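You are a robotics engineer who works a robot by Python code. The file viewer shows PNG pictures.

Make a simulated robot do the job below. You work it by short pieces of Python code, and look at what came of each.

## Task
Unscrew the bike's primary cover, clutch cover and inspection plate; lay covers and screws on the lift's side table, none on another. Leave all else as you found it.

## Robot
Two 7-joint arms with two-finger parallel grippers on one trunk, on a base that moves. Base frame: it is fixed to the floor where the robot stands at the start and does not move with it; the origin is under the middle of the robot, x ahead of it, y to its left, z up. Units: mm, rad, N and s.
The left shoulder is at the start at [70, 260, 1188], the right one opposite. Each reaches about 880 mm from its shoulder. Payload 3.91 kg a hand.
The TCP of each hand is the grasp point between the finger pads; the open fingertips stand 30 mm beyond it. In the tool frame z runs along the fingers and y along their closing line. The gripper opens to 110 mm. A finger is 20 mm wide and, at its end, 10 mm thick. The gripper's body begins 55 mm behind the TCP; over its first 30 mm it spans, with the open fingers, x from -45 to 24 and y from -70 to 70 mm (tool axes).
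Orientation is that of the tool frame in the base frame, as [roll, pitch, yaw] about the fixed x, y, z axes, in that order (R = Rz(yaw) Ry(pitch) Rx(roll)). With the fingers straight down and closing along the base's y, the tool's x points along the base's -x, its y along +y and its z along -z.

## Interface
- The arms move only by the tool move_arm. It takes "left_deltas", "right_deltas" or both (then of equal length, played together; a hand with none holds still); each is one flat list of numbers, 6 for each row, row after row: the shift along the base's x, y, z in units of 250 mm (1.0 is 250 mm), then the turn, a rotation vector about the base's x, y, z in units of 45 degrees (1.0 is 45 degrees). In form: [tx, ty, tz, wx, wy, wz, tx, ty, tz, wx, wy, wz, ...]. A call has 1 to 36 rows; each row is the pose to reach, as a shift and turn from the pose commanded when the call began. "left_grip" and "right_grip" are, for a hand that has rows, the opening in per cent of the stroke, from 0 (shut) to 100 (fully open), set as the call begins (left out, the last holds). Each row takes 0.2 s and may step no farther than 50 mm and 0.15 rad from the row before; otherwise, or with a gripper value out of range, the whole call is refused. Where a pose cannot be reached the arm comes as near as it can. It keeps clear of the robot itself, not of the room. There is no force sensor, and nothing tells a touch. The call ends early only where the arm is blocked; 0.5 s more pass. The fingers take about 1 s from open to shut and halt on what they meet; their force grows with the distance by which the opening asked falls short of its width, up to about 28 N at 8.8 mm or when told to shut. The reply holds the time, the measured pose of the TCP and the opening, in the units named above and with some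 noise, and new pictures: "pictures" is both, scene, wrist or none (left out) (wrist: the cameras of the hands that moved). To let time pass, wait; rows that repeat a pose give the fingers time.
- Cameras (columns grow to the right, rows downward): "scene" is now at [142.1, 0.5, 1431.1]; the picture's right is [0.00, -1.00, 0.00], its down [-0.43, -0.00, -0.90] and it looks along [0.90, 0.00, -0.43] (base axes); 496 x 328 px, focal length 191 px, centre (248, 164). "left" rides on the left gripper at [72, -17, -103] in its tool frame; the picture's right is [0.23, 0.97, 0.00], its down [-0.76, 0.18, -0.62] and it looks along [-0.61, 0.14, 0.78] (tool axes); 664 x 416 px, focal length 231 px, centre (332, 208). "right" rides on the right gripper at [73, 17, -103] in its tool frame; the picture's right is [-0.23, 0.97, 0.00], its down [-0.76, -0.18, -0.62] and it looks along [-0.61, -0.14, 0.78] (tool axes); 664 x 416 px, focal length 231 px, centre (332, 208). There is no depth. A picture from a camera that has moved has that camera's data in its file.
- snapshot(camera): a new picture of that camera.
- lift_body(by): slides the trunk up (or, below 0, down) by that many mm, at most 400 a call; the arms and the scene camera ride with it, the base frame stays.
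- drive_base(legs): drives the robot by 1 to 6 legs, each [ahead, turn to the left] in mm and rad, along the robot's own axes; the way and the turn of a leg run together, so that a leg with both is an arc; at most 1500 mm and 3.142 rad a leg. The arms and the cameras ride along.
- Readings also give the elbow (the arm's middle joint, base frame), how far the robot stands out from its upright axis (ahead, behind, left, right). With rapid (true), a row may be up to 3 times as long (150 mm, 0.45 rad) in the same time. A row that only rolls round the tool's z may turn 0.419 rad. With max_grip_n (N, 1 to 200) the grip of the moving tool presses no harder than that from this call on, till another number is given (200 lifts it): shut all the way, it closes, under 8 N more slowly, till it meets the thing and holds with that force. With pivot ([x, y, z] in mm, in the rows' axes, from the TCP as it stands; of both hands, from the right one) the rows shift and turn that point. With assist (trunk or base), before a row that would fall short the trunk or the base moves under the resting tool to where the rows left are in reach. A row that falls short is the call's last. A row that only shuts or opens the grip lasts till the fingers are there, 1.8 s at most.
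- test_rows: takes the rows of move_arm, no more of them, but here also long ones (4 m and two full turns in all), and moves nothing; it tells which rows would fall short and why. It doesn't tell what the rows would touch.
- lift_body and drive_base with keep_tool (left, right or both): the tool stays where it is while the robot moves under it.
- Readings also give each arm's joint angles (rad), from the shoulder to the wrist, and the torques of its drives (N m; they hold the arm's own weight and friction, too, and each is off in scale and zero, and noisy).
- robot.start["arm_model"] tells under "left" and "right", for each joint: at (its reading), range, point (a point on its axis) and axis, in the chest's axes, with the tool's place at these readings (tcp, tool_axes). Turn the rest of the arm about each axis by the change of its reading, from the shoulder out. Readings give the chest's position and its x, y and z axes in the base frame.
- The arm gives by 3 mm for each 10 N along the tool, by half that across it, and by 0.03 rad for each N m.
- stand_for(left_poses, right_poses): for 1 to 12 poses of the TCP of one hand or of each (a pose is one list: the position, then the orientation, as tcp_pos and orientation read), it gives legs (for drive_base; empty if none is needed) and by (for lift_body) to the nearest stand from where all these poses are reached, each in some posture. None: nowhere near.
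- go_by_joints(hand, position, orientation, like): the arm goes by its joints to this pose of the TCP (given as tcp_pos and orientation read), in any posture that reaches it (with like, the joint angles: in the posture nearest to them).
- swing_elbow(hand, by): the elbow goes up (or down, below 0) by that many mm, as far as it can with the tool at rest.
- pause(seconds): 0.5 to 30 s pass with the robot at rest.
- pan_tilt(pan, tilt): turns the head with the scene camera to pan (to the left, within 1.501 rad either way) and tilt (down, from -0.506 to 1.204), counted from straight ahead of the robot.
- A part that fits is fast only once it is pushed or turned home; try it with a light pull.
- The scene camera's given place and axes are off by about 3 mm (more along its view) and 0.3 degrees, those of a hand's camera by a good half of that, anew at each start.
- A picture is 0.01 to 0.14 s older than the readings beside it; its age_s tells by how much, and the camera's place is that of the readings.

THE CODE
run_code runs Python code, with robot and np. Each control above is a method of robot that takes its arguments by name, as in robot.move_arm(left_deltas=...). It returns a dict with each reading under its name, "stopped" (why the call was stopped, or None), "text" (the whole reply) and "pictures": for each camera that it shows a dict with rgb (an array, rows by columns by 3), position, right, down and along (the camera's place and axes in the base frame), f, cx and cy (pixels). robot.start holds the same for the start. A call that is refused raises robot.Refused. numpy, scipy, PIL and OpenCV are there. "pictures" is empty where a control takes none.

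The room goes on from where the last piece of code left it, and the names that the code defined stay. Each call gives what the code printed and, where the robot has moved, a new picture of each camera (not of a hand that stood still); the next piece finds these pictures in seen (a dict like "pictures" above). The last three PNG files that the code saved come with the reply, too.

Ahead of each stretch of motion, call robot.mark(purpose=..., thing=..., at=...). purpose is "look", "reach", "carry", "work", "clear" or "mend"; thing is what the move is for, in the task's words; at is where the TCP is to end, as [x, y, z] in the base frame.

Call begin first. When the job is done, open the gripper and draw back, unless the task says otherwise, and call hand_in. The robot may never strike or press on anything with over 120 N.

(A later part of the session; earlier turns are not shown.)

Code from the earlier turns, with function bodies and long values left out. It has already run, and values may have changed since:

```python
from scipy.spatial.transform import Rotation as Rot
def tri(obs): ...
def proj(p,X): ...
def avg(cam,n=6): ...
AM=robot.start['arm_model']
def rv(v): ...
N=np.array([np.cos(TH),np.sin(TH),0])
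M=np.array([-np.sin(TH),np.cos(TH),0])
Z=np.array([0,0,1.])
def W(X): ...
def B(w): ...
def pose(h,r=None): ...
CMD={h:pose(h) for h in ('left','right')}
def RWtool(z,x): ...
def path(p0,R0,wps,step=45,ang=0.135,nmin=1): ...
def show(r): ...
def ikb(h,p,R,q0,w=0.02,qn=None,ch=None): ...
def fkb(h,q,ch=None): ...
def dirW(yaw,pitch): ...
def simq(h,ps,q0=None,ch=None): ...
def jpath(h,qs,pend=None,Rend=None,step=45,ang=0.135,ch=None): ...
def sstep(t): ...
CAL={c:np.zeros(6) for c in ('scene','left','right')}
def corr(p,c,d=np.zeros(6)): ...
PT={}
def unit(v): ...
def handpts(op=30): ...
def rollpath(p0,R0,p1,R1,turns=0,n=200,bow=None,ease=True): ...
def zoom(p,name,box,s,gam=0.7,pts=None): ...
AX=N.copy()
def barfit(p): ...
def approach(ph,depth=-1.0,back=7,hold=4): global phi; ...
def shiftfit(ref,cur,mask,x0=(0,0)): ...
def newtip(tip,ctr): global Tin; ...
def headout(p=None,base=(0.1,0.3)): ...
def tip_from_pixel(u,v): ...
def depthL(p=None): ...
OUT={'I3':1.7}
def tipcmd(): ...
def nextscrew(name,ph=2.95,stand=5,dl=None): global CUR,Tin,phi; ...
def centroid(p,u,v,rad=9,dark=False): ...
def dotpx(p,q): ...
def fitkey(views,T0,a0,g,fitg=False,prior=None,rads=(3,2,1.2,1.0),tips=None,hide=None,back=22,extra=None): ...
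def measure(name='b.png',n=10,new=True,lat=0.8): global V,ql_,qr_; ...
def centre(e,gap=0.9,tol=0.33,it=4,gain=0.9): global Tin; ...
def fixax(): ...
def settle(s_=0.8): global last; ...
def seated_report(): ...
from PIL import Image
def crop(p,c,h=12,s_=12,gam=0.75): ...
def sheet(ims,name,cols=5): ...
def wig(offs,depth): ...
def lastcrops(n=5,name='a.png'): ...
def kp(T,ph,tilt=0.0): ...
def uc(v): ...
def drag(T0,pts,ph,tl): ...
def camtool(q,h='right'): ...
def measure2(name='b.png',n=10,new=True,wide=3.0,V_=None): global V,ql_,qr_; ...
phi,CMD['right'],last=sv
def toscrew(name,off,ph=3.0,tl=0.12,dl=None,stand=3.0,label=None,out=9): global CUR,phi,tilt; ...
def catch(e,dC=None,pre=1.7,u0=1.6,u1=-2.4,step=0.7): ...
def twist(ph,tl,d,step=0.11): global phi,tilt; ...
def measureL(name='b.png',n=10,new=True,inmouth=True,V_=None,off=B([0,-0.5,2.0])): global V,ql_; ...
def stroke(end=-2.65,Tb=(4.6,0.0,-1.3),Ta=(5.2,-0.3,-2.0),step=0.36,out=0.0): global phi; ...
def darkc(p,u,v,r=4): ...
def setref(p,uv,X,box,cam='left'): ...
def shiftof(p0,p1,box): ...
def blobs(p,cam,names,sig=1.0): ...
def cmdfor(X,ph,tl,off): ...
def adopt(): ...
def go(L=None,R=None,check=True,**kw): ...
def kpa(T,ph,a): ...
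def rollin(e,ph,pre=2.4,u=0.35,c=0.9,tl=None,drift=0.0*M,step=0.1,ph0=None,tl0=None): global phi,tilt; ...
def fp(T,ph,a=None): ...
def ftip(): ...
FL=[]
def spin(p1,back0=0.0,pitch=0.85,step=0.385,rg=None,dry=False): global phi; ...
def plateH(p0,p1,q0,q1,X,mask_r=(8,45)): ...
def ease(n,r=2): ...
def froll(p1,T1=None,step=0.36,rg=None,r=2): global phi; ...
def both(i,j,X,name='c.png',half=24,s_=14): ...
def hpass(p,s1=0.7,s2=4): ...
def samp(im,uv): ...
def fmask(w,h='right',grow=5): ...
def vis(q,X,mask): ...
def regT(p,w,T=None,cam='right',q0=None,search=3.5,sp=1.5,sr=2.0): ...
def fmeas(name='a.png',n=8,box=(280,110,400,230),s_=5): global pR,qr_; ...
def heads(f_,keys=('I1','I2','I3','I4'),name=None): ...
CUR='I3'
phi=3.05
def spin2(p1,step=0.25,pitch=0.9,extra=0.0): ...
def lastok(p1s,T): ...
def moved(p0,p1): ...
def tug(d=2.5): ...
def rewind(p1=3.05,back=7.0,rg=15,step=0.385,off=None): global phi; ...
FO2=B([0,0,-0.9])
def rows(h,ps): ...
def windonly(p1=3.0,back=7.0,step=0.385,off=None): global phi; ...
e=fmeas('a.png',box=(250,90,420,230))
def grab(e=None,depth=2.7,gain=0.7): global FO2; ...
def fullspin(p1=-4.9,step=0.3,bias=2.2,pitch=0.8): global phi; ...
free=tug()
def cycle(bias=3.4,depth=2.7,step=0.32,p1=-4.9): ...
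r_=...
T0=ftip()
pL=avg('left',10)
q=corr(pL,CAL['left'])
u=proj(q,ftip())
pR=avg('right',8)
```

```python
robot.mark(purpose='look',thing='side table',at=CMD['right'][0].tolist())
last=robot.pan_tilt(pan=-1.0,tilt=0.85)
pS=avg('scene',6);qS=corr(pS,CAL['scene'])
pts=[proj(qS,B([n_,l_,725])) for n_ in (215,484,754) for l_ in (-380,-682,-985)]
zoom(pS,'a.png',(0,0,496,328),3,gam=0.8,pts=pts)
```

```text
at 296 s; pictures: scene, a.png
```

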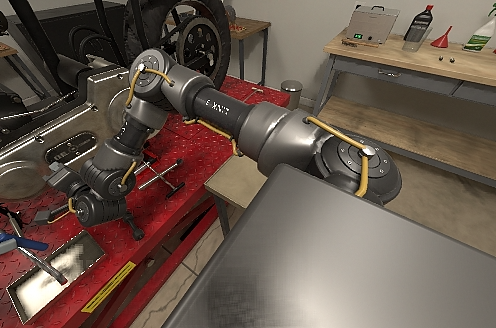

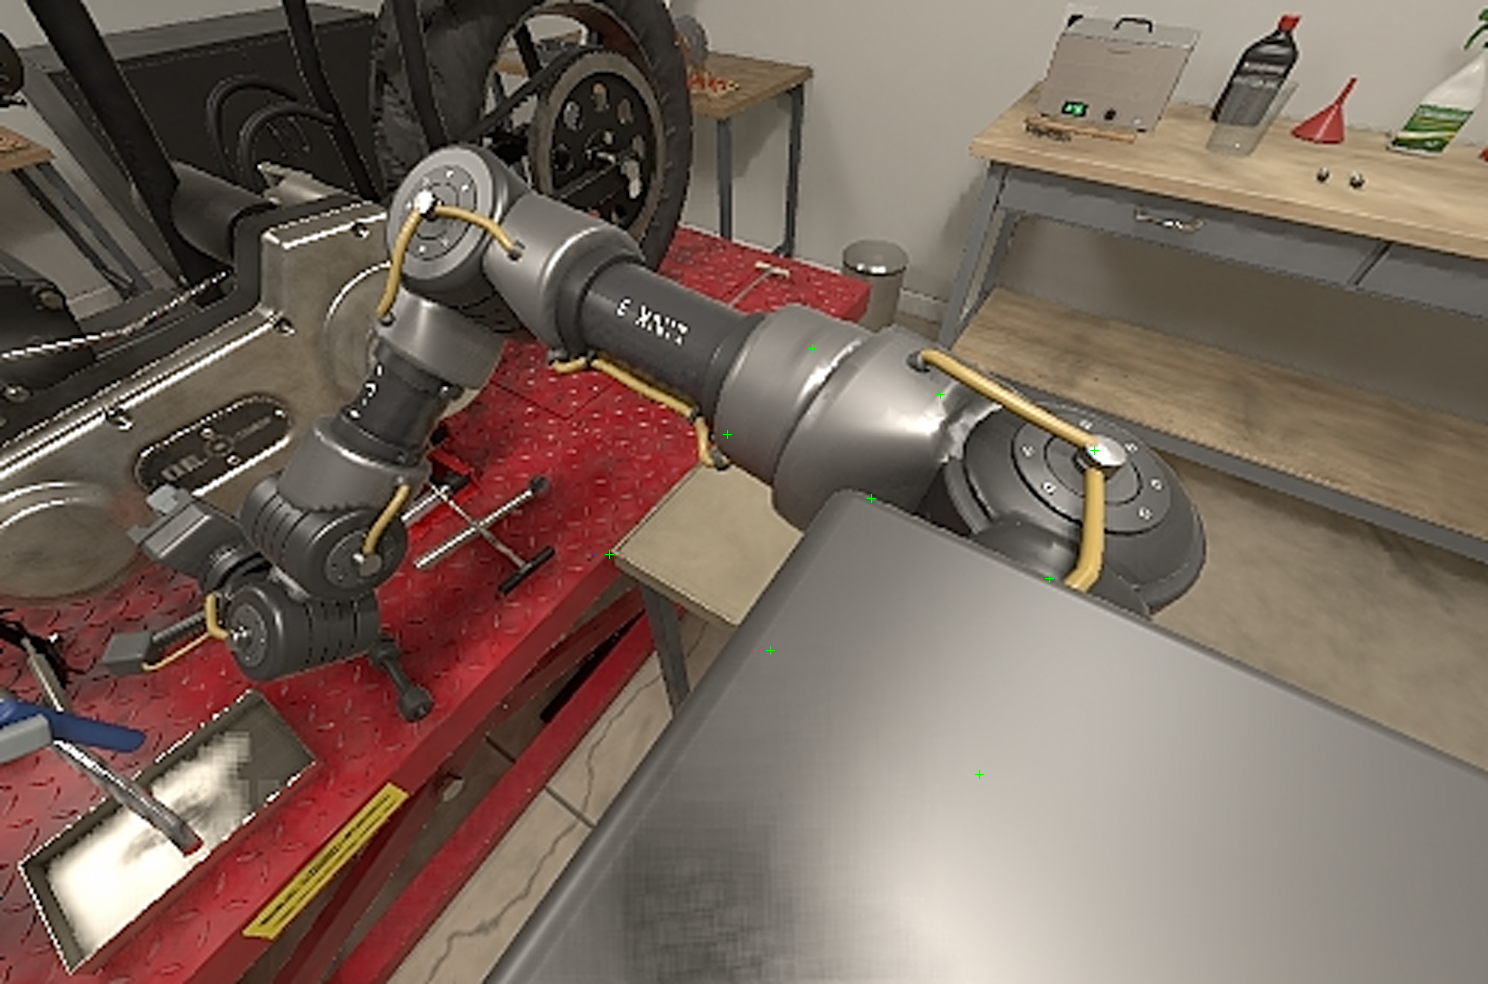

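```python
TZ=725.0
def tpose(n_,l_,yaw,pitch,up,h):
    z=dirW(yaw,pitch);R=RWtool(z,[0,0,1.0*up]);return B([n_,l_,TZ+h])-30*R[:,2],R
qn=np.array(last['right_joint angles']);qs=np.array([0.4,-0.16,-0.35,1.74,0.46,-0.53,2.85]);lo,hi=np.array(AM['right']['range']).T
res=[]
for up in (1,-1):
  for yaw in (-60,-30,0,30,60):
    for pitch in (55,):
        p,R=tpose(690,-450,yaw,pitch,up,8)
        for q0 in ((qn+qs)/2,qs,qn):
            q,e_,er=ikb('right',p,R,q0,w=0.01)
            if e_<1 and er<0.01: res.append((np.linalg.norm(q-qn)+np.linalg.norm(q-qs),up,yaw,pitch,q,np.min(np.minimum(q-lo,hi-q))))
res.sort(key=lambda t:t[0])
for r_ in res[:12]: print(round(r_[0],2),r_[1:4],r_[4],round(r_[5],2))
```

```text
6.68 (1, -30, 55) [ 1.094  1.075 -1.783  2.071 -0.921 -1.09  -0.266] 0.44
6.7 (1, -30, 55) [ 1.347  1.006 -2.154  2.076 -0.808 -1.062 -0.164] 0.41
6.75 (-1, -60, 55) [ 0.363  0.84  -1.066  1.978  0.902 -1.795  1.147] 0.21
6.83 (1, 0, 55) [ 0.895  1.308 -1.7    2.053 -0.215 -0.73  -1.386] 0.46
6.83 (1, 0, 55) [ 1.434  1.219 -2.414  2.054 -0.016 -0.725 -1.292] 0.15
6.9 (-1, -60, 55) [ 0.038  0.578 -0.279  2.005 -0.197 -1.755  1.59 ] 0.25
6.95 (-1, 0, 55) [ 0.707  1.31  -1.465  2.052 -0.268 -0.733  1.731] 0.46
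6.96 (-1, 30, 55) [ 0.763  1.37  -1.492  1.9   -0.293 -0.226  1.274] 0.61
6.98 (-1, -30, 55) [-0.139  0.263  0.027  2.087  0.489 -1.417  0.109] 0.43
7.0 (-1, 0, 55) [ 0.148  1.227 -0.73   2.048 -0.466 -0.75   1.638] 0.47
7.14 (-1, 60, 55) [ 0.859  1.31  -1.454  1.664 -0.568  0.208  0.809] 0.85
7.26 (-1, -60, 55) [ 1.577  0.503 -2.566  1.959 -1.165 -0.702 -2.089] 0.0
at 296 s; pictures: none, as the robot has not moved
```

```python
def blendpath(h,qs,pend,Rend,step=110,ang=0.33,pre=None,r=1):
    P=jpath(h,qs,pend,Rend,step=6,ang=0.02);dense=[CMD[h]]+P
    c=[0]
    for (a,A),(b,Bm) in zip(dense[:-1],dense[1:]): c.append(c[-1]+max(np.linalg.norm(b-a)/step,Rot.from_matrix(Bm@A.T).magnitude()/ang)+1e-9)
    c=np.array(c);n=int(np.ceil(c[-1]))+r;out=[]
    for t in ease(n,r)*c[-1]:
        i=min(max(np.searchsorted(c,t),1),len(c)-1);f=min(1,(t-c[i-1])/(c[i]-c[i-1]));(a,A),(b,Bm)=dense[i-1],dense[i]
        out.append((a+(b-a)*f,rv(Rot.from_matrix(Bm@A.T).as_rotvec()*f)@A))
    return out
def lowest(P,pts=None):
    pts=handpts(20) if pts is None else pts
    return [(W(p+pts@R.T)[:,0].max().round(),W(p+pts@R.T)[:,2].min().round()) for p,R in P]
SL=(690,-450);p1,R1=tpose(*SL,-30,55,1,90);q1,e_,er=ikb('right',p1,R1,res[0][4],w=0.01)
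P=blendpath('right',[qn,q1],p1,R1,step=60,ang=0.25)
for (p,R),(q,e_,er),lw in zip(P,simq('right',P),lowest(P)): print(W(p).round(),W(R[:,2]).round(2),q.round(2),round(e_),lw)
print(robot.test_rows(right_deltas=rows('right',P))['text'])
```

```text
[909. -99. 997.] [ 1.   -0.   -0.06] [ 1.68  0.2  -2.27  1.78 -0.15 -1.52 -2.39] 0 (np.float64(940.0), np.float64(941.0))
[ 900. -133.  969.] [ 0.99 -0.01 -0.17] [ 1.64  0.31 -2.26  1.83 -0.07 -1.46 -2.3 ] 0 (np.float64(934.0), np.float64(917.0))
[ 887. -168.  943.] [ 0.96 -0.03 -0.27] [ 1.57  0.44 -2.2   1.89 -0.02 -1.41 -2.23] 0 (np.float64(922.0), np.float64(892.0))
[ 870. -203.  919.] [ 0.93 -0.04 -0.37] [ 1.45  0.59 -2.04  1.95 -0.03 -1.36 -2.18] 0 (np.float64(906.0), np.float64(873.0))
[ 848. -239.  898.] [ 0.88 -0.07 -0.47] [ 1.22  0.74 -1.72  2.   -0.18 -1.33 -2.09] 0 (np.float64(884.0), np.float64(860.0))
[ 823. -275.  880.] [ 0.83 -0.09 -0.55] [ 0.89  0.8  -1.23  2.05 -0.56 -1.32 -1.86] 0 (np.float64(858.0), np.float64(846.0))
[ 795. -312.  864.] [ 0.76 -0.13 -0.63] [ 0.79  0.79 -0.97  2.07 -1.21 -1.28 -1.2 ] 0 (np.float64(827.0), np.float64(832.0))
[ 764. -349.  853.] [ 0.69 -0.17 -0.7 ] [ 0.93  0.86 -1.16  2.12 -1.47 -1.18 -0.61] 0 (np.float64(792.0), np.float64(820.0))
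[ 730. -386.  844.] [ 0.62 -0.21 -0.76] [ 1.11  0.95 -1.45  2.18 -1.47 -1.07 -0.23] 0 (np.float64(760.0), np.float64(813.0))
[ 694. -423.  840.] [ 0.54 -0.26 -0.8 ] [ 1.24  1.02 -1.65  2.24 -1.47 -0.99  0.08] 0 (np.float64(731.0), np.float64(810.0))
[ 675. -441.  840.] [ 0.5  -0.29 -0.82] [ 1.31  1.06 -1.75  2.26 -1.47 -0.96  0.22] 0 (np.float64(717.0), np.float64(809.0))
every row is in reach
at 296 s; pictures: scene
```

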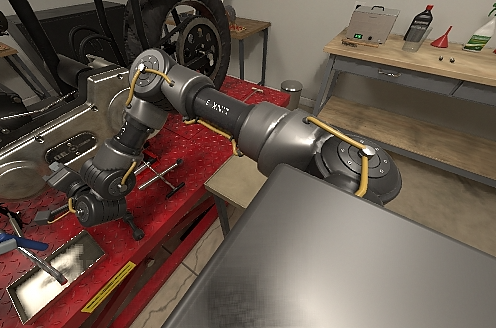

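```python
def easethin(dense,step=70,ang=0.3,r=1):
    c=[0]
    for (a,A),(b,Bm) in zip(dense[:-1],dense[1:]): c.append(c[-1]+max(np.linalg.norm(b-a)/step,Rot.from_matrix(Bm@A.T).magnitude()/ang)+1e-9)
    c=np.array(c);n=int(np.ceil(c[-1]))+r;out=[]
    for t in ease(n,r)*c[-1]:
        i=min(max(np.searchsorted(c,t),1),len(c)-1);f=min(1,(t-c[i-1])/(c[i]-c[i-1]));(a,A),(b,Bm)=dense[i-1],dense[i]
        out.append((a+(b-a)*f,rv(Rot.from_matrix(Bm@A.T).as_rotvec()*f)@A))
    return out
def bezpath(p0,R0,c0,c1,p1,R1,turns=0,n=120,ori=(0.0,1.0)):
    D,roll=rollpath(p0,R0,p1,R1,turns=turns,n=n);out=[]
    for t in np.linspace(0,1,n):
        u=np.clip((t-ori[0])/(ori[1]-ori[0]),0,1)
        out.append(((1-t)**3*p0+3*t*(1-t)**2*c0+3*t*t*(1-t)*c1+t**3*p1,D[int(round(u*(n-1)))][1]))
    return out,roll
def rate(h,P,q0=None):
    q0=np.array(last[h+'_joint angles']) if q0 is None else q0;S=simq(h,P,q0);Q=np.array([q0]+[s_[0] for s_ in S]);lo,hi=np.array(AM[h]['range']).T
    return dict(n=len(P),err=round(max(s_[1] for s_ in S),1),marg=round(np.min(np.minimum(Q-lo,hi-Q)[1:-1]),2),travel=round(np.linalg.norm(np.diff(Q,axis=0),axis=1).sum(),1),maxstep=round(np.abs(np.diff(Q,axis=0)).max(),2),q=Q[-1].round(2))
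p0,R0=CMD['right'];pe,Re=fp(PT['I1']-10*AX,3.0)
for up,turns in ((1,0),(-1,0),(-1,1),(1,1)):
  for yaw in (-30,0,20):
    p1,R1=tpose(*SL,yaw,55,up,90)
    D,roll=bezpath(p0,R0,p0-110*AX,p1+B([20,40,110]),p1,R1,turns)
    if roll<0: continue
    a=rate('right',easethin(D));best=None
    for t2 in (0,1):
        D2,roll2=bezpath(p1,R1,p1+B([20,40,110]),pe-110*AX,pe,Re,t2)
        if abs(roll+roll2-7.9)<1.5: b=rate('right',easethin(D2),a['q']);print(up,yaw,round(roll,1),a,'\n       back',round(roll2,1),b)
```

```text
1 -30 2.0 {'n': 9, 'err': np.float64(0.0), 'marg': np.float64(0.0), 'travel': np.float64(3.4), 'maxstep': np.float64(0.5), 'q': array([ 0.38,  0.98, -1.08,  2.26,  1.47, -1.73, -2.92])} 
       back 5.9 {'n': 21, 'err': np.float64(2.0), 'marg': np.float64(0.0), 'travel': np.float64(11.6), 'maxstep': np.float64(1.02), 'q': array([ 0.46,  0.1 , -0.44,  1.79,  0.46, -0.65,  3.  ])}
1 0 1.8 {'n': 9, 'err': np.float64(15.5), 'marg': np.float64(0.0), 'travel': np.float64(5.6), 'maxstep': np.float64(1.8), 'q': array([ 1.86,  1.31, -2.57,  2.23, -0.35, -0.72, -1.1 ])} 
       back 6.1 {'n': 22, 'err': np.float64(0.7), 'marg': np.float64(0.0), 'travel': np.float64(8.6), 'maxstep': np.float64(0.7), 'q': array([ 0.46,  0.1 , -0.44,  1.79,  0.46, -0.65,  3.  ])}
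1 20 1.6 {'n': 9, 'err': np.float64(0.0), 'marg': np.float64(0.0), 'travel': np.float64(2.9), 'maxstep': np.float64(0.27), 'q': array([ 1.91,  1.42, -2.57,  2.13, -0.32, -0.38, -1.53])} 
       back 6.3 {'n': 23, 'err': np.float64(0.0), 'marg': np.float64(0.0), 'travel': np.float64(7.3), 'maxstep': np.float64(0.58), 'q': array([ 0.46,  0.1 , -0.44,  1.79,  0.46, -0.65,  3.  ])}
-1 -30 5.2 {'n': 19, 'err': np.float64(0.0), 'marg': np.float64(0.0), 'travel': np.float64(4.7), 'maxstep': np.float64(0.44), 'q': array([ 0.38,  0.97, -1.08,  2.26,  1.47, -1.73,  0.22])} 
       back 2.7 {'n': 11, 'err': np.float64(6.0), 'marg': np.float64(0.0), 'travel': np.float64(11.8), 'maxstep': np.float64(2.67), 'q': array([ 0.46,  0.1 , -0.44,  1.79,  0.46, -0.65,  3.  ])}
-1 0 4.9 {'n': 18, 'err': np.float64(21.5), 'marg': np.float64(0.0), 'travel': np.float64(7.3), 'maxstep': np.float64(1.79), 'q': array([ 1.86,  1.31, -2.57,  2.23, -0.35, -0.72,  2.05])} 
       back 3.0 {'n': 12, 'err': np.float64(1.7), 'marg': np.float64(0.0), 'travel': np.float64(5.9), 'maxstep': np.float64(0.69), 'q': array([ 0.46,  0.1 , -0.44,  1.79,  0.46, -0.65,  3.  ])}
-1 20 4.7 {'n': 18, 'err': np.float64(0.0), 'marg': np.float64(0.0), 'travel': np.float64(5.0), 'maxstep': np.float64(0.32), 'q': array([ 1.91,  1.42, -2.57,  2.13, -0.33, -0.38,  1.61])} 
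       back 3.2 {'n': 13, 'err': np.float64(2.0), 'marg': np.float64(0.0), 'travel': np.float64(6.5), 'maxstep': np.float64(1.68), 'q': array([ 0.46,  0.1 , -0.44,  1.79,  0.46, -0.65,  3.  ])}
1 -30 8.3 {'n': 29, 'err': np.float64(7.9), 'marg': np.float64(0.0), 'travel': np.float64(7.7), 'maxstep': np.float64(0.42), 'q': array([ 0.13,  0.79, -0.63,  2.24,  1.47, -1.71,  3.  ])} 
       back -0.4 {'n': 8, 'err': np.float64(8.1), 'marg': np.float64(0.0), 'travel': np.float64(7.0), 'maxstep': np.float64(2.03), 'q': array([ 0.39, -0.17, -0.1 ,  1.8 ,  0.2 , -0.61,  2.76])}
1 0 8.0 {'n': 28, 'err': np.float64(26.6), 'marg': np.float64(0.0), 'travel': np.float64(10.6), 'maxstep': np.float64(2.51), 'q': array([ 0.05,  0.42, -0.01,  2.21,  1.47, -1.91,  1.93])} 
       back -0.1 {'n': 8, 'err': np.float64(0.0), 'marg': np.float64(0.01), 'travel': np.float64(2.5), 'maxstep': np.float64(0.4), 'q': array([ 0.46,  0.1 , -0.44,  1.79,  0.46, -0.65,  3.  ])}
1 20 7.9 {'n': 28, 'err': np.float64(47.0), 'marg': np.float64(0.0), 'travel': np.float64(13.0), 'maxstep': np.float64(3.7), 'q': array([ 0.55, -0.28,  1.17,  2.14,  0.  , -2.01,  1.67])} 
       back 0.0 {'n': 8, 'err': np.float64(6.0), 'marg': np.float64(0.0), 'travel': np.float64(5.2), 'maxstep': np.float64(1.57), 'q': array([ 0.4 , -0.39,  0.17,  1.8 ,  0.  , -0.59,  2.58])}
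at 296 s; pictures: none, as the robot has not moved
```

```python
qm=np.array([0.6,0.3,-0.9,1.7,0.3,-0.6,0.0])
for sl in ((690,-450),(690,-600),(570,-560)):
  print(sl)
  for pitch in (25,35,45):
    for yaw in (-45,-20,0,20):
        Qs=[]
        for h in (8,90):
            p,R=tpose(*sl,yaw,pitch,1,h);q0=qm.copy();q0[6]=2.5
            q,e_,er=ikb('right',p,R,q0,w=0.01);Qs.append(q if e_<1 and er<0.01 else q*np.nan)
        print('  ',pitch,yaw,Qs[0].round(2),Qs[1].round(2))
```

```text
(690, -450)
   25 -45 [-0.19  0.05 -0.17  1.92  1.04 -0.54  3.  ] [-0.11 -0.02 -0.13  2.18  1.2  -0.66  2.6 ]
   25 -20 [nan nan nan nan nan nan nan] [nan nan nan nan nan nan nan]
   25 0 [nan nan nan nan nan nan nan] [nan nan nan nan nan nan nan]
   25 20 [nan nan nan nan nan nan nan] [nan nan nan nan nan nan nan]
   35 -45 [-0.12  0.06 -0.15  1.99  1.16 -0.79  2.84] [ 0.04 -0.16  0.04  2.24  1.35 -0.84  2.21]
   35 -20 [ 0.02 -0.4   0.98  2.06 -0.58 -0.88  3.  ] [nan nan nan nan nan nan nan]
   35 0 [nan nan nan nan nan nan nan] [nan nan nan nan nan nan nan]
   35 20 [nan nan nan nan nan nan nan] [nan nan nan nan nan nan nan]
   45 -45 [-0.01  0.01 -0.06  2.01  1.34 -1.    2.53] [ 0.35 -0.4   0.46  2.25  1.47 -0.91  1.62]
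   45 -20 [ 0.06 -0.35  0.92  2.1  -0.5  -1.16  3.  ] [-0.03  0.1   0.11  2.3   1.09 -1.46  2.3 ]
   45 0 [nan nan nan nan nan nan nan] [ 0.16 -0.05  0.5   2.24  1.24 -1.82  1.47]
   45 20 [nan nan nan nan nan nan nan] [nan nan nan nan nan nan nan]
(690, -600)
   25 -45 [-0.   -0.16  0.76  1.83  0.09 -0.57  3.  ] [-0.05 -0.04  0.58  2.06  0.3  -0.85  3.  ]
   25 -20 [ 0.34 -0.11  1.61  1.7  -1.17 -0.75  3.  ] [nan nan nan nan nan nan nan]
   25 0 [nan nan nan nan nan nan nan] [nan nan nan nan nan nan nan]
   25 20 [nan nan nan nan nan nan nan] [nan nan nan nan nan nan nan]
   35 -45 [ 0.   -0.08  0.67  1.88  0.2  -0.86  3.  ] [-0.06  0.15  0.4   2.08  0.55 -1.14  3.  ]
   35 -20 [ 0.45 -0.09  1.67  1.75 -1.23 -1.05  3.  ] [nan nan nan nan nan nan nan]
   35 0 [nan nan nan nan nan nan nan] [nan nan nan nan nan nan nan]
   35 20 [nan nan nan nan nan nan nan] [nan nan nan nan nan nan nan]
   45 -45 [ 0.02  0.03  0.59  1.88  0.33 -1.13  3.  ] [ 0.    0.33  0.25  2.05  0.93 -1.42  2.82]
   45 -20 [ 0.49 -0.08  1.6   1.78 -1.15 -1.28  3.  ] [ 0.52 -0.08  1.09  2.02  0.78 -1.63  1.56]
   45 0 [nan nan nan nan nan nan nan] [ 0.53  0.05  1.14  1.89  0.79 -1.92  1.26]
   45 20 [nan nan nan nan nan nan nan] [nan nan nan nan nan nan nan]
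(570, -560)
   25 -45 [nan nan nan nan nan nan nan] [nan nan nan nan nan nan nan]
   25 -20 [nan nan nan nan nan nan nan] [nan nan nan nan nan nan nan]
   25 0 [nan nan nan nan nan nan nan] [nan nan nan nan nan nan nan]
   25 20 [nan nan nan nan nan nan nan] [nan nan nan nan nan nan nan]
   35 -45 [nan nan nan nan nan nan nan] [-0.46  0.63 -0.23  2.39  1.47 -1.07  3.  ]
   35 -20 [nan nan nan nan nan nan nan] [nan nan nan nan nan nan nan]
   35 0 [nan nan nan nan nan nan nan] [nan nan nan nan nan nan nan]
   35 20 [nan nan nan nan nan nan nan] [nan nan nan nan nan nan nan]
   45 -45 [ 0.17 -0.39  1.37  2.18 -0.5  -1.13  3.  ] [-0.31  0.1   0.47  2.39  0.56 -1.41  3.  ]
   45 -20 [nan nan nan nan nan nan nan] [ 0.02  0.05  0.79  2.33  1.39 -1.89  1.46]
   45 0 [nan nan nan nan nan nan nan] [nan nan nan nan nan nan nan]
   45 20 [nan nan nan nan nan nan nan] [nan nan nan nan nan nan nan]
at 296 s; pictures: none, as the robot has not moved
```

```python
def trip(p0,R0,c0,c1,p1,R1,turns,tr=(0,0.85),td=(0.4,1),tp=0.0,n=160):
    z0,z1=R0[:,2],R1[:,2];ax=np.cross(z0,z1);a=np.arctan2(np.linalg.norm(ax),z0@z1);ax=unit(ax) if a>1e-6 else ax
    D=(rv(ax*a)@R0).T@R1;roll=np.arctan2(D[1,0],D[0,0])+2*np.pi*turns;out=[]
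    for t in np.linspace(0,1,n):
        u=np.clip((t-tr[0])/(tr[1]-tr[0]),0,1);v=sstep(np.clip((t-td[0])/(td[1]-td[0]),0,1));s_=t*(1-tp)+tp*t**3
        out.append(((1-s_)**3*p0+3*s_*(1-s_)**2*c0+3*s_*s_*(1-s_)*c1+s_**3*p1,rv(ax*a*v)@R0@rv(Z*roll*u)))
    return out,roll
for yaw,pitch in ((-50,40),(-60,40),(-60,50),(-70,45)):
  for tp in (0.3,0.7):
    p1,R1=tpose(*SL,yaw,pitch,1,80)
    D,roll=trip(p0,R0,p0-130*AX,p1+B([20,60,110]),p1,R1,1,tp=tp,tr=(0,0.95))
    P=easethin(D,step=70,ang=0.38);a=rate('right',P+path(p1,R1,[(p1-72*Z,R1)]))
    D2,roll2=trip(p1,R1,p1+B([20,60,110]),pe-110*AX,pe,Re,0,tr=(0,1),td=(0,0.85))
    print(yaw,pitch,tp,round(roll,1),a,'\n    ',round(roll2,1),rate('right',easethin(D2),a['q']),robot.test_rows(right_deltas=rows('right',P))['text'][:80])
```

```text
-50 40 0.3 8.4 {'n': 26, 'err': np.float64(29.0), 'marg': np.float64(0.0), 'travel': np.float64(14.4), 'maxstep': np.float64(1.97), 'q': array([ 0.  , -0.26,  0.21,  2.  ,  1.03, -0.75,  2.54])} 
     -0.5 {'n': 8, 'err': np.float64(0.0), 'marg': np.float64(0.0), 'travel': np.float64(3.3), 'maxstep': np.float64(0.68), 'q': array([ 0.45,  0.09, -0.43,  1.79,  0.45, -0.65,  2.99])} right hand would fall short: row 7, 8, 9, 10, 11, 12, 13, 14, 15, 16, 17, 18 (ro
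-50 40 0.7 8.4 {'n': 27, 'err': np.float64(46.6), 'marg': np.float64(0.0), 'travel': np.float64(13.2), 'maxstep': np.float64(1.5), 'q': array([-0.01, -0.22,  0.15,  1.99,  1.08, -0.77,  2.56])} 
     -0.5 {'n': 8, 'err': np.float64(0.0), 'marg': np.float64(0.0), 'travel': np.float64(3.3), 'maxstep': np.float64(0.7), 'q': array([ 0.45,  0.09, -0.43,  1.79,  0.45, -0.65,  2.99])} right hand would fall short: row 17, 18, 19, 20, 21, 22, 23, 24, 25 (row 17: joi
-60 40 0.3 8.5 {'n': 27, 'err': np.float64(38.4), 'marg': np.float64(0.0), 'travel': np.float64(14.3), 'maxstep': np.float64(2.03), 'q': array([ 0.09, -0.3 ,  0.19,  1.92,  1.21, -0.62,  2.53])} 
     -0.6 {'n': 8, 'err': np.float64(2.6), 'marg': np.float64(0.0), 'travel': np.float64(3.1), 'maxstep': np.float64(0.56), 'q': array([ 0.45,  0.09, -0.43,  1.79,  0.45, -0.65,  2.99])} right hand would fall short: row 8, 9, 10, 11, 12, 13, 14, 15, 16, 17, 18, 19, 2
-60 40 0.7 8.5 {'n': 27, 'err': np.float64(57.1), 'marg': np.float64(0.0), 'travel': np.float64(13.0), 'maxstep': np.float64(1.37), 'q': array([ 0.09, -0.3 ,  0.19,  1.92,  1.21, -0.62,  2.53])} 
     -0.6 {'n': 8, 'err': np.float64(2.6), 'marg': np.float64(0.0), 'travel': np.float64(3.1), 'maxstep': np.float64(0.56), 'q': array([ 0.45,  0.09, -0.43,  1.79,  0.45, -0.65,  2.99])} right hand would fall short: row 17, 18, 19, 20, 21, 22, 23, 24, 25 (row 17: joi
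-60 50 0.3 8.6 {'n': 27, 'err': np.float64(35.8), 'marg': np.float64(0.0), 'travel': np.float64(14.2), 'maxstep': np.float64(1.97), 'q': array([ 0.27, -0.38,  0.42,  1.94,  1.3 , -0.74,  2.21])} 
     -0.7 {'n': 8, 'err': np.float64(15.5), 'marg': np.float64(0.0), 'travel': np.float64(3.0), 'maxstep': np.float64(0.69), 'q': array([ 0.46,  0.1 , -0.44,  1.79,  0.45, -0.65,  3.  ])} right hand would fall short: row 17, 18, 19, 20, 21, 22, 23, 24, 25 (row 17: joi
-60 50 0.7 8.6 {'n': 27, 'err': np.float64(52.9), 'marg': np.float64(0.0), 'travel': np.float64(13.1), 'maxstep': np.float64(1.12), 'q': array([ 0.27, -0.38,  0.42,  1.94,  1.3 , -0.74,  2.21])} 
     -0.7 {'n': 8, 'err': np.float64(15.5), 'marg': np.float64(0.0), 'travel': np.float64(3.0), 'maxstep': np.float64(0.69), 'q': array([ 0.46,  0.1 , -0.44,  1.79,  0.45, -0.65,  3.  ])} right hand would fall short: row 17, 18, 19, 20, 21, 22, 23, 24, 25 (row 17: joi
-70 45 0.3 8.6 {'n': 27, 'err': np.float64(45.6), 'marg': np.float64(0.0), 'travel': np.float64(14.1), 'maxstep': np.float64(1.79), 'q': array([ 0.26, -0.38,  0.34,  1.85,  1.33, -0.55,  2.44])} 
     -0.7 {'n': 8, 'err': np.float64(13.3), 'marg': np.float64(0.0), 'travel': np.float64(2.9), 'maxstep': np.float64(0.52), 'q': array([ 0.45,  0.09, -0.43,  1.79,  0.45, -0.65,  2.99])} right hand would fall short: row 17, 18, 19, 20, 21, 22, 23, 24, 25 (row 17: joi
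-70 45 0.7 8.6 {'n': 27, 'err': np.float64(62.5), 'marg': np.float64(0.0), 'travel': np.float64(12.5), 'maxstep': np.float64(1.53), 'q': array([ 0.26, -0.38,  0.34,  1.85,  1.33, -0.55,  2.44])} 
     -0.7 {'n': 8, 'err': np.float64(13.3), 'marg': np.float64(0.0), 'travel': np.float64(2.9), 'maxstep': np.float64(0.52), 'q': array([ 0.45,  0.09, -0.43,  1.79,  0.45, -0.65,  2.99])} right hand would fall short: row 16, 17, 18, 19, 20, 21, 22, 23, 24, 25 (row 16:
at 296 s; pictures: scene
```

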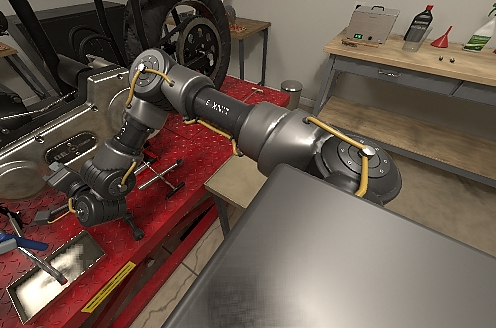

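```python
for yaw,pitch in ((20,55),(35,55),(35,45),(50,55),(35,65)):
    p1,R1=tpose(*SL,yaw,pitch,1,80)
    D,roll=trip(p0,R0,p0-110*AX,p1+B([20,40,90]),p1,R1,0,tr=(0,1),td=(0,0.9))
    P=easethin(D,step=70,ang=0.3);P2=P+path(p1,R1,[(p1-72*Z,R1)]);a=rate('right',P2)
    print(yaw,pitch,round(roll,1),a,robot.test_rows(right_deltas=rows('right',P2))['text'][:80])
    for td,tr,c in (((0,0.6),(0,1),80),((0.1,0.9),(0,1),60),((0,0.5),(0.2,1),50)):
        D2,roll2=trip(p1-72*Z,R1,p1+B([60,40,120]),pe-c*AX,pe,Re,1,tr=tr,td=td)
        print('    ',round(roll2,1),rate('right',easethin(D2,ang=0.38),a['q']))
```

```text
20 55 1.6 {'n': 11, 'err': np.float64(0.1), 'marg': np.float64(0.0), 'travel': np.float64(4.2), 'maxstep': np.float64(0.97), 'q': array([ 1.56,  1.25, -2.57,  1.96,  0.05, -0.38, -1.61])} right hand would fall short: row 4, 5, 6, 7, 8, 9, 10, 11 (row 4: joint 7 at its
     6.3 {'n': 19, 'err': np.float64(0.0), 'marg': np.float64(0.0), 'travel': np.float64(7.4), 'maxstep': np.float64(0.62), 'q': array([ 0.46,  0.1 , -0.44,  1.79,  0.46, -0.65,  3.  ])}
     6.3 {'n': 18, 'err': np.float64(0.0), 'marg': np.float64(0.0), 'travel': np.float64(7.8), 'maxstep': np.float64(0.83), 'q': array([ 0.46,  0.1 , -0.44,  1.79,  0.46, -0.65,  3.  ])}
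     6.3 {'n': 20, 'err': np.float64(0.0), 'marg': np.float64(0.0), 'travel': np.float64(7.6), 'maxstep': np.float64(0.49), 'q': array([ 0.46,  0.1 , -0.44,  1.79,  0.46, -0.65,  3.  ])}
35 55 1.4 {'n': 11, 'err': np.float64(0.0), 'marg': np.float64(0.0), 'travel': np.float64(3.5), 'maxstep': np.float64(0.32), 'q': array([ 1.59,  1.26, -2.56,  1.87, -0.  , -0.13, -1.81])} every row is in reach
     6.5 {'n': 19, 'err': np.float64(0.0), 'marg': np.float64(0.0), 'travel': np.float64(7.6), 'maxstep': np.float64(0.62), 'q': array([ 0.46,  0.1 , -0.44,  1.79,  0.46, -0.65,  3.  ])}
     6.5 {'n': 19, 'err': np.float64(0.0), 'marg': np.float64(0.0), 'travel': np.float64(7.8), 'maxstep': np.float64(0.81), 'q': array([ 0.46,  0.1 , -0.44,  1.79,  0.46, -0.65,  3.  ])}
     6.5 {'n': 21, 'err': np.float64(0.0), 'marg': np.float64(0.0), 'travel': np.float64(7.7), 'maxstep': np.float64(0.49), 'q': array([ 0.46,  0.1 , -0.44,  1.79,  0.46, -0.65,  3.  ])}
35 45 1.5 {'n': 11, 'err': np.float64(69.6), 'marg': np.float64(0.0), 'travel': np.float64(4.2), 'maxstep': np.float64(1.13), 'q': array([ 1.27,  0.66, -2.57,  2.17, -1.47, -1.83,  0.28])} right hand would fall short: row 4, 5, 6, 7, 8, 9, 10, 11 (row 4: joint 3, 5 at 
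     6.4 {'n': 19, 'err': np.float64(68.6), 'marg': np.float64(0.0), 'travel': np.float64(9.6), 'maxstep': np.float64(1.23), 'q': array([ 0.46,  0.1 , -0.44,  1.79,  0.46, -0.65,  3.  ])}
     6.4 {'n': 19, 'err': np.float64(69.1), 'marg': np.float64(0.0), 'travel': np.float64(10.1), 'maxstep': np.float64(1.46), 'q': array([ 0.46,  0.1 , -0.44,  1.79,  0.46, -0.65,  3.  ])}
     6.4 {'n': 20, 'err': np.float64(65.9), 'marg': np.float64(0.0), 'travel': np.float64(9.3), 'maxstep': np.float64(1.09), 'q': array([ 0.46,  0.1 , -0.44,  1.79,  0.46, -0.65,  3.  ])}
50 55 1.3 {'n': 11, 'err': np.float64(86.6), 'marg': np.float64(0.0), 'travel': np.float64(4.1), 'maxstep': np.float64(1.77), 'q': array([ 1.38,  0.63, -2.57,  2.29, -1.47, -1.58, -0.05])} right hand would fall short: row 3, 4, 5, 6, 7, 8, 9, 10, 11 (row 3: joint 3 at 
     6.6 {'n': 19, 'err': np.float64(85.1), 'marg': np.float64(0.0), 'travel': np.float64(9.9), 'maxstep': np.float64(1.29), 'q': array([ 0.46,  0.1 , -0.44,  1.79,  0.46, -0.65,  3.  ])}
     6.6 {'n': 19, 'err': np.float64(85.6), 'marg': np.float64(0.0), 'travel': np.float64(9.5), 'maxstep': np.float64(1.45), 'q': array([ 0.46,  0.1 , -0.44,  1.79,  0.46, -0.65,  3.  ])}
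     6.6 {'n': 21, 'err': np.float64(82.0), 'marg': np.float64(0.0), 'travel': np.float64(9.6), 'maxstep': np.float64(1.05), 'q': array([ 0.46,  0.1 , -0.44,  1.79,  0.46, -0.65,  3.  ])}
35 65 1.4 {'n': 11, 'err': np.float64(52.2), 'marg': np.float64(0.0), 'travel': np.float64(6.2), 'maxstep': np.float64(1.67), 'q': array([ 1.68,  1.18, -2.56,  1.88, -0.25, -0.17, -1.67])} right hand would fall short: row 4, 5, 6, 7, 8, 9, 10, 11 (row 4: joint 7 at its
     6.5 {'n': 19, 'err': np.float64(0.0), 'marg': np.float64(0.0), 'travel': np.float64(7.9), 'maxstep': np.float64(0.62), 'q': array([ 0.46,  0.1 , -0.44,  1.79,  0.46, -0.65,  3.  ])}
     6.5 {'n': 19, 'err': np.float64(0.0), 'marg': np.float64(0.0), 'travel': np.float64(8.2), 'maxstep': np.float64(0.83), 'q': array([ 0.46,  0.1 , -0.44,  1.79,  0.46, -0.65,  3.  ])}
     6.5 {'n': 21, 'err': np.float64(0.0), 'marg': np.float64(0.0), 'travel': np.float64(8.0), 'maxstep': np.float64(0.48), 'q': array([ 0.46,  0.1 , -0.44,  1.79,  0.46, -0.65,  3.  ])}
at 296 s; pictures: scene
```

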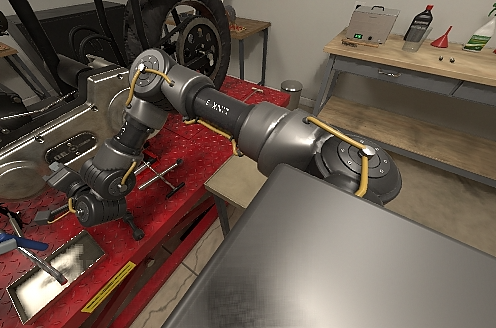

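```python
def sweep(h,qa,qb,n=11):
    for t in np.linspace(0,1,n):
        p,R,J=fkb(h,qa*(1-t)+qb*t);P=W(p+handpts(20)@R.T);i=P[:,0].argmax()
        print('  %.1f'%t,W(p).round(),'z',W(R[:,2]).round(2),'far',P[i].round(),'low',P[:,2].min().round(),'elbow',W(J[3]).round())
p1,R1=tpose(*SL,-50,40,1,80);qa=ikb('right',p1,R1,[0,-0.1,0.3,2,0.8,-0.7,2.7],w=0.01)[0];print(qa);sweep('right',qn,qa)
p1,R1=tpose(*SL,35,55,1,80)
D,roll=trip(p0,R0,p0-110*AX,p1+B([20,40,90]),p1,R1,0,tr=(0,1),td=(0,0.9));P=easethin(D,step=70,ang=0.3)
for (p,R),(q,e_,er),lw in zip(P,simq('right',P),lowest(P)): print(W(p).round(),W(R[:,2]).round(2),q.round(2),lw,W(fkb('right',q)[2][3]).round())
```

```text
[ 0.199 -0.401  0.339  2.198  1.232 -0.789  2.032]
  0.0 [ 913.  -80. 1011.] z [ 1.   -0.01  0.  ] far [943. -75. 990.] low 950.0 elbow [ 686. -310. 1214.]
  0.1 [ 858.   32. 1004.] z [ 0.97  0.18 -0.16] far [ 892.   18. 1009.] low 941.0 elbow [ 688. -285. 1164.]
  0.2 [ 806.  115. 1039.] z [ 0.9   0.38 -0.22] far [ 843.  109. 1042.] low 1007.0 elbow [ 681. -262. 1116.]
  0.3 [ 775.  158. 1102.] z [ 0.83  0.52 -0.18] far [ 809.  155. 1087.] low 1040.0 elbow [ 667. -240. 1070.]
  0.4 [ 775.  151. 1172.] z [ 0.81  0.58 -0.07] far [ 809.  157. 1186.] low 1114.0 elbow [ 646. -221. 1026.]
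  0.5 [ 804.   97. 1221.] z [0.85 0.53 0.05] far [ 841.   94. 1221.] low 1114.0 elbow [ 620. -205.  985.]
  0.6 [ 847.    2. 1226.] z [0.93 0.36 0.1 ] far [ 883.   -8. 1228.] low 1113.0 elbow [ 588. -190.  948.]
  0.7 [ 879. -118. 1175.] z [0.99 0.11 0.03] far [ 911. -129. 1159.] low 1111.0 elbow [ 550. -176.  915.]
  0.8 [ 872. -243. 1075.] z [ 0.97 -0.17 -0.15] far [ 904. -250. 1093.] low 1013.0 elbow [ 506. -164.  887.]
  0.9 [ 806. -354.  947.] z [ 0.81 -0.42 -0.41] far [ 840. -347.  935.] low 910.0 elbow [ 458. -152.  865.]
  1.0 [ 675. -432.  824.] z [ 0.49 -0.59 -0.64] far [ 709. -442.  813.] low 797.0 elbow [ 406. -140.  850.]
[ 882.  -89. 1009.] [ 1.    0.01 -0.03] [ 1.7   0.2  -2.26  1.87 -0.15 -1.62 -2.38] (np.float64(913.0), np.float64(952.0)) [ 685. -327. 1217.]
[ 835. -130.  997.] [ 0.98  0.07 -0.17] [ 1.74  0.34 -2.3   2.1  -0.09 -1.58 -2.22] (np.float64(869.0), np.float64(944.0)) [ 673. -380. 1229.]
[ 800. -180.  981.] [ 0.93  0.13 -0.34] [ 1.86  0.45 -2.46  2.26 -0.1  -1.42 -1.96] (np.float64(836.0), np.float64(935.0)) [ 652. -422. 1266.]
[ 771. -233.  963.] [ 0.85  0.2  -0.49] [ 1.81  0.76 -2.42  2.35  0.06 -1.17 -2.19] (np.float64(808.0), np.float64(927.0)) [ 596. -524. 1236.]
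[ 746. -287.  942.] [ 0.74  0.25 -0.62] [ 1.94  0.93 -2.55  2.35 -0.07 -0.87 -2.02] (np.float64(782.0), np.float64(906.0)) [ 544. -571. 1253.]
[ 723. -341.  918.] [ 0.63  0.29 -0.72] [ 2.01  1.13 -2.57  2.3  -0.24 -0.56 -1.92] (np.float64(759.0), np.float64(883.0)) [ 483. -613. 1241.]
[ 702. -394.  890.] [ 0.52  0.32 -0.79] [ 2.03  1.28 -2.57  2.19 -0.37 -0.31 -1.87] (np.float64(737.0), np.float64(856.0)) [ 434. -636. 1221.]
[ 683. -442.  854.] [ 0.47  0.33 -0.82] [ 1.98  1.39 -2.57  2.08 -0.38 -0.17 -1.83] (np.float64(722.0), np.float64(822.0)) [ 400. -648. 1199.]
[ 676. -460.  830.] [ 0.47  0.33 -0.82] [ 1.89  1.41 -2.57  2.02 -0.31 -0.13 -1.78] (np.float64(719.0), np.float64(799.0)) [ 394. -649. 1190.]
at 296 s; pictures: none, as the robot has not moved
```

```python
robot.mark(purpose='carry',thing='front screw of the inspection plate',at=tpose(*SL,35,55,1,8)[0].tolist())
go(R=P,rapid=True);settle(0.5)
pA=avg('right',10)
go(R=path(*CMD['right'],[(p1-55*Z,R1)],step=28),quiet=True);settle(0.5)
pB=avg('right',10)
def planez(pA,pB,zs,boxes,cam='right'):
    qa,qb=corr(pA,CAL[cam]),corr(pB,CAL[cam]);a,b=hpass(pA,0.8,5),hpass(pB,0.8,5);m=fmask(10,cam,grow=8);out=[]
    for n0,n1,l0,l1 in boxes:
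        nn,ll=np.meshgrid(np.arange(n0,n1,1.0),np.arange(l0,l1,1.0));c=[]
        for z in zs:
            X=nn.reshape(-1,1)*N+ll.reshape(-1,1)*M+z*Z;ok=vis(qa,X,m)&vis(qb,X,m)
            c.append(np.corrcoef(samp(a,proj(qa,X[ok])),samp(b,proj(qb,X[ok])))[0,1] if ok.sum()>100 else 0)
        out.append((zs[int(np.argmax(c))],round(max(c),2)))
    return out
print(planez(pA,pB,np.arange(700,750,0.5),[(700,765,-470,-370),(640,745,-420,-370),(700,745,-520,-400),(770,850,-450,-330)]))
Image.fromarray(np.vstack([np.clip(pA['rgb'],0,255),np.clip(pB['rgb'],0,255)]).astype(np.uint8)).resize((996,1248),Image.LANCZOS).save('a.png')
pS=avg('scene',6);qS=corr(pS,CAL['scene'])
zoom(pS,'b.png',(150,60,420,260),5,gam=0.8,pts=[proj(qS,B([n_,l_,725])) for n_ in (215,484,754) for l_ in (-380,-682,-985)])
```

```text
t=298.8 stopped=None
 left W=[ 796.3   83.9 1029.6] err=[-0.5  0.6 -0.6] rot=[-0.002  0.003 -0.   ] grip=15.6 q=[ 1.46  0.73 -1.39  1.76 -0.79  0.34  1.34]
 right W=[ 675.3 -457.8  829.7] err=[-0.6  2.   0.1] rot=[-0.007  0.001  0.012] grip=8.0 q=[ 1.56  1.45 -2.15  2.02 -0.42 -0.14 -1.81]
[(np.float64(709.0), np.float64(0.9)), (np.float64(702.5), np.float64(0.98)), (np.float64(739.5), np.float64(0.49)), (np.float64(704.0), np.float64(0.68))]
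at 301 s; pictures: scene, right, a.png, b.png
```

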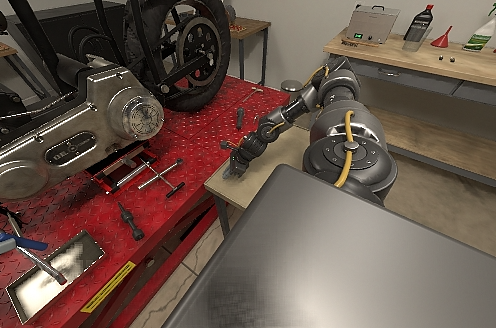

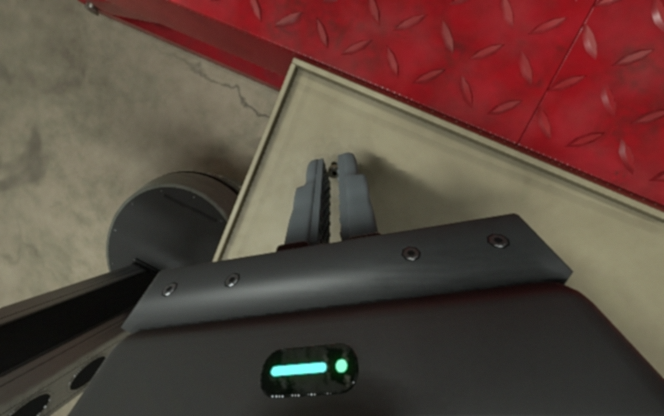

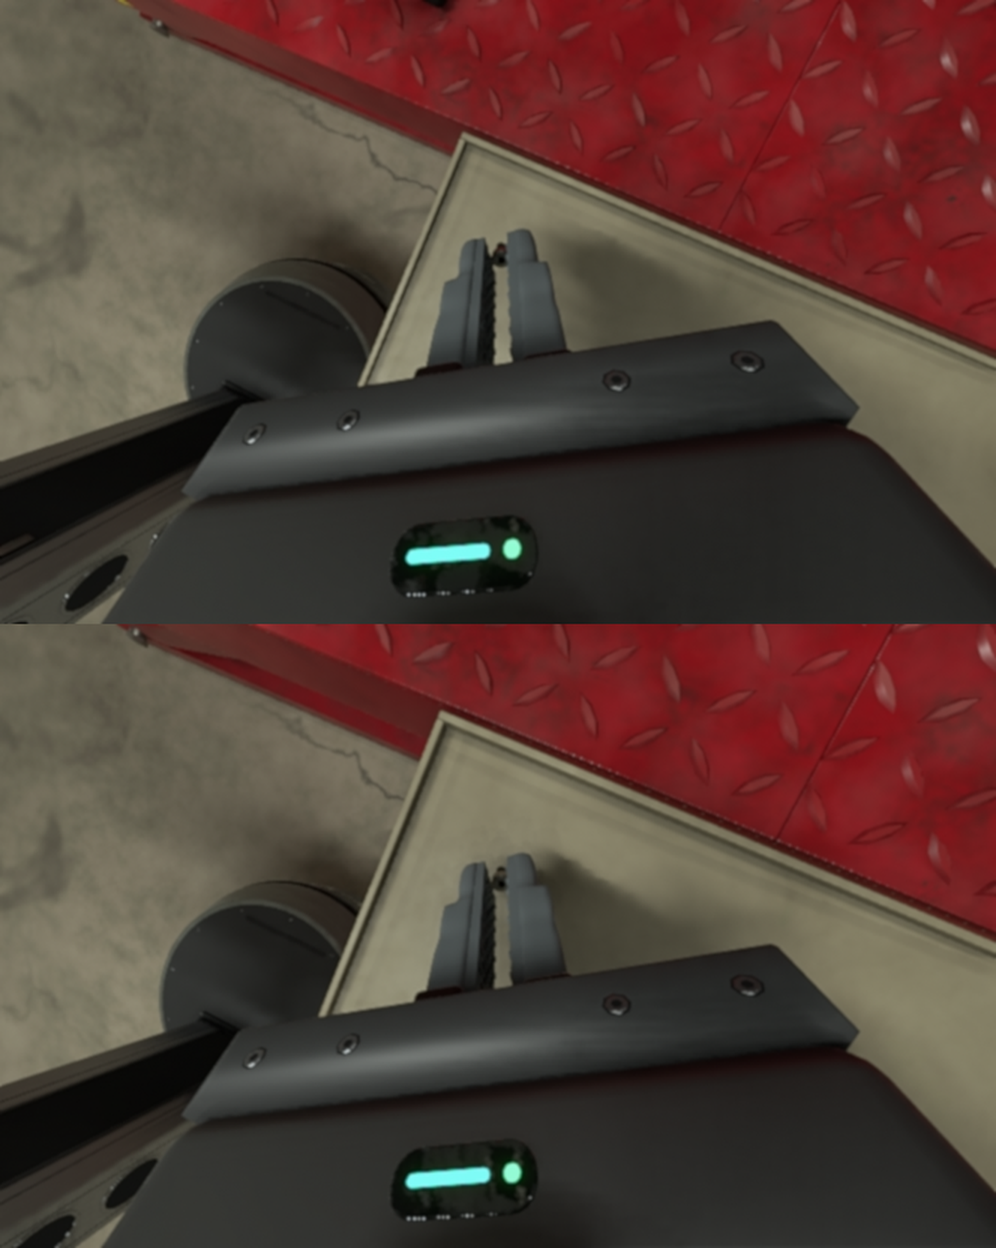

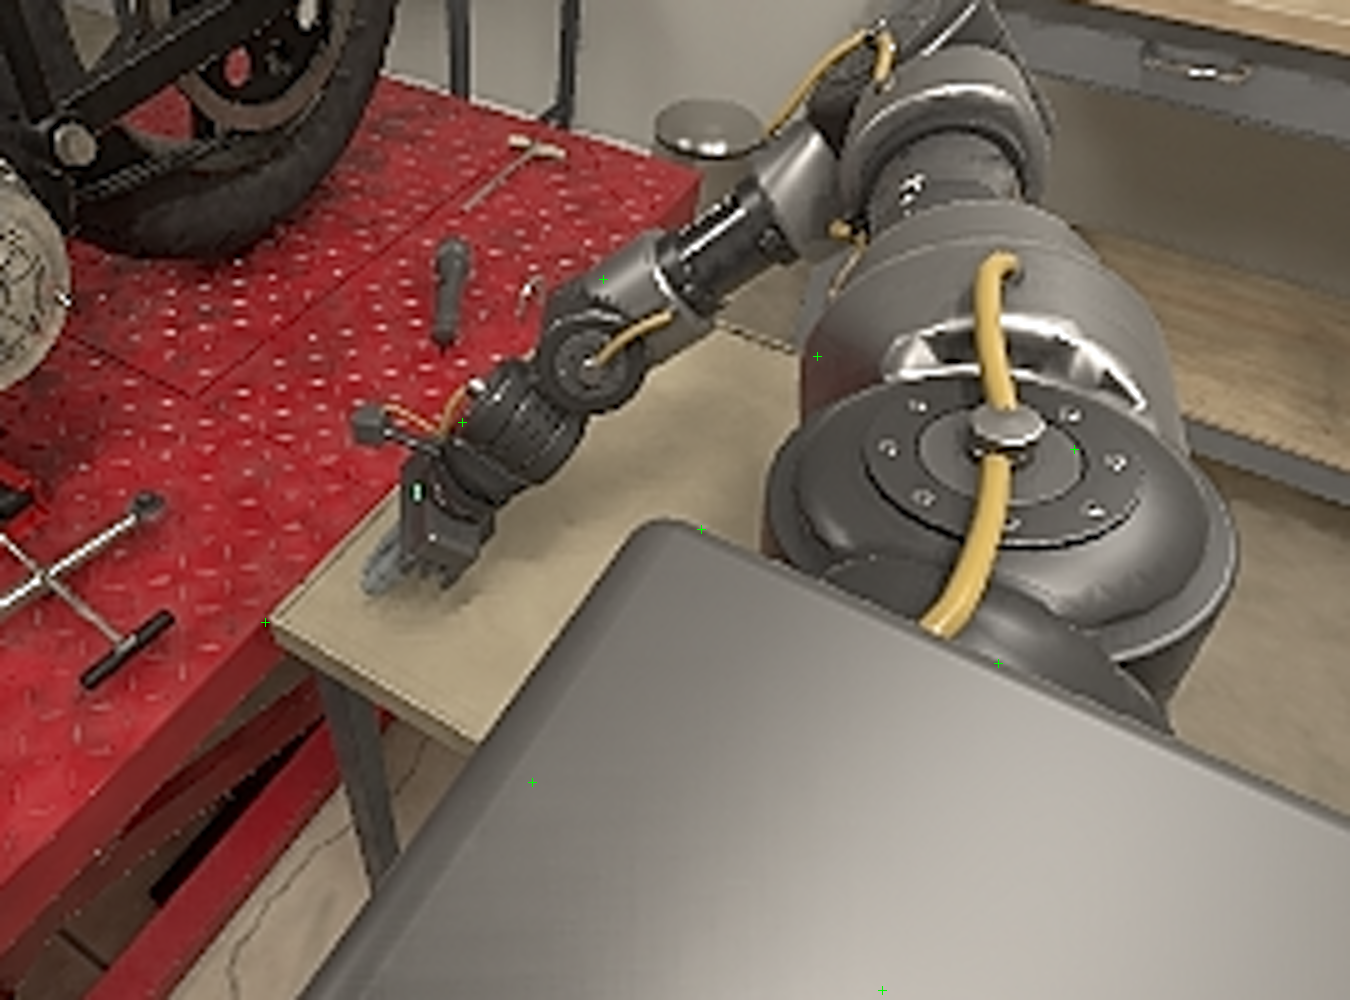

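```python
zoom(pA,'a.png',(290,70,340,120),12);zoom(pB,'b.png',(275,45,325,95),12);zoom(pS,'c.png',(190,170,230,210),15)
qa,qb=corr(pA,CAL['right']),corr(pB,CAL['right'])
print(W(tri([(qa,310,88.7),(qb,295,59),(qS,203.6,184.4)])[0] if isinstance(tri([(qa,310,88.7),(qb,295,59),(qS,203.6,184.4)]),tuple) else tri([(qa,310,88.7),(qb,295,59),(qS,203.6,184.4)])))
```

```text
[ 753.709 -381.997  723.933]
at 301 s; pictures: a.png, b.png, c.png
```

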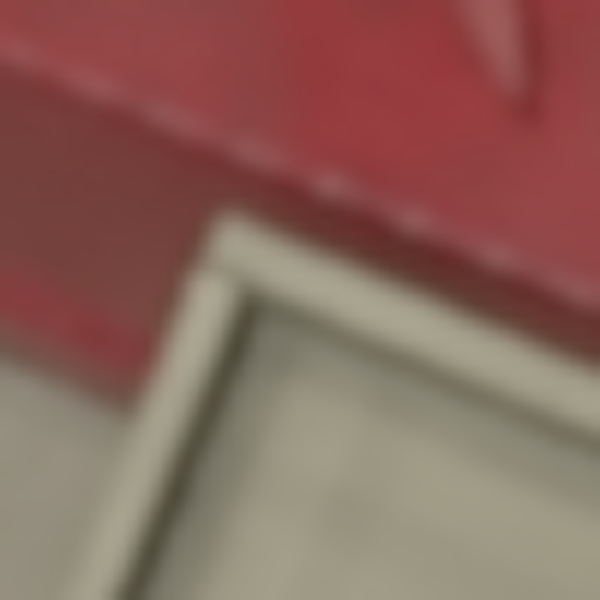

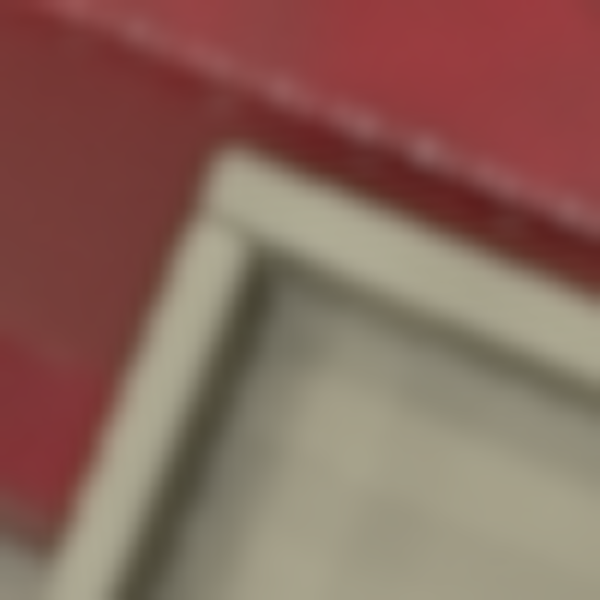

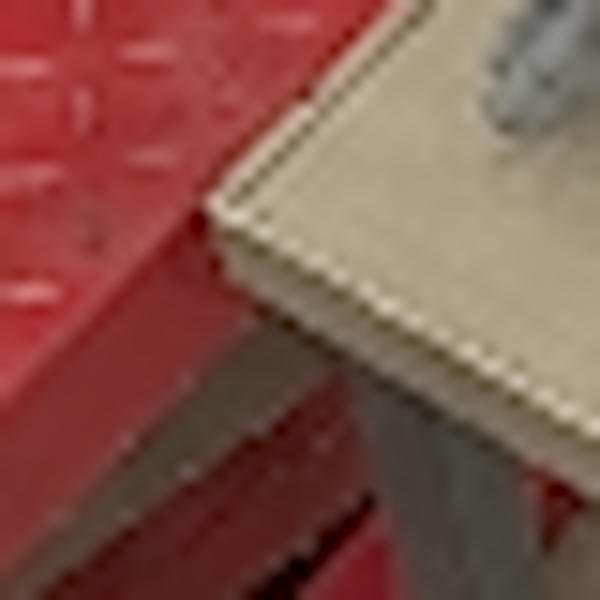

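```python
pg,Rg=tpose(*SL,35,55,1,3)
go(R=path(*CMD['right'],[(pg+4*Z,Rg),(pg,Rg)],step=12),quiet=True);show(last)
pC=avg('right',10);zoom(pC,'a.png',(280,120,420,220),7,gam=0.8)
pS=avg('scene',10);zoom(pS,'b.png',(205,160,255,195),16)
```

```text
t=301.6 stopped=None
 left W=[ 796.1   83.7 1029.7] err=[-0.8  0.5 -0.5] rot=[-0.002  0.003 -0.   ] grip=15.6 q=[ 1.46  0.73 -1.39  1.76 -0.79  0.34  1.34]
 right W=[ 677.3 -458.6  754.7] err=[1.4 1.3 2.1] rot=[-0.009 -0.001  0.011] grip=8.0 q=[ 1.33  1.32 -2.2   1.86 -0.14 -0.14 -1.87]
at 302 s; pictures: scene, right, a.png, b.png
```

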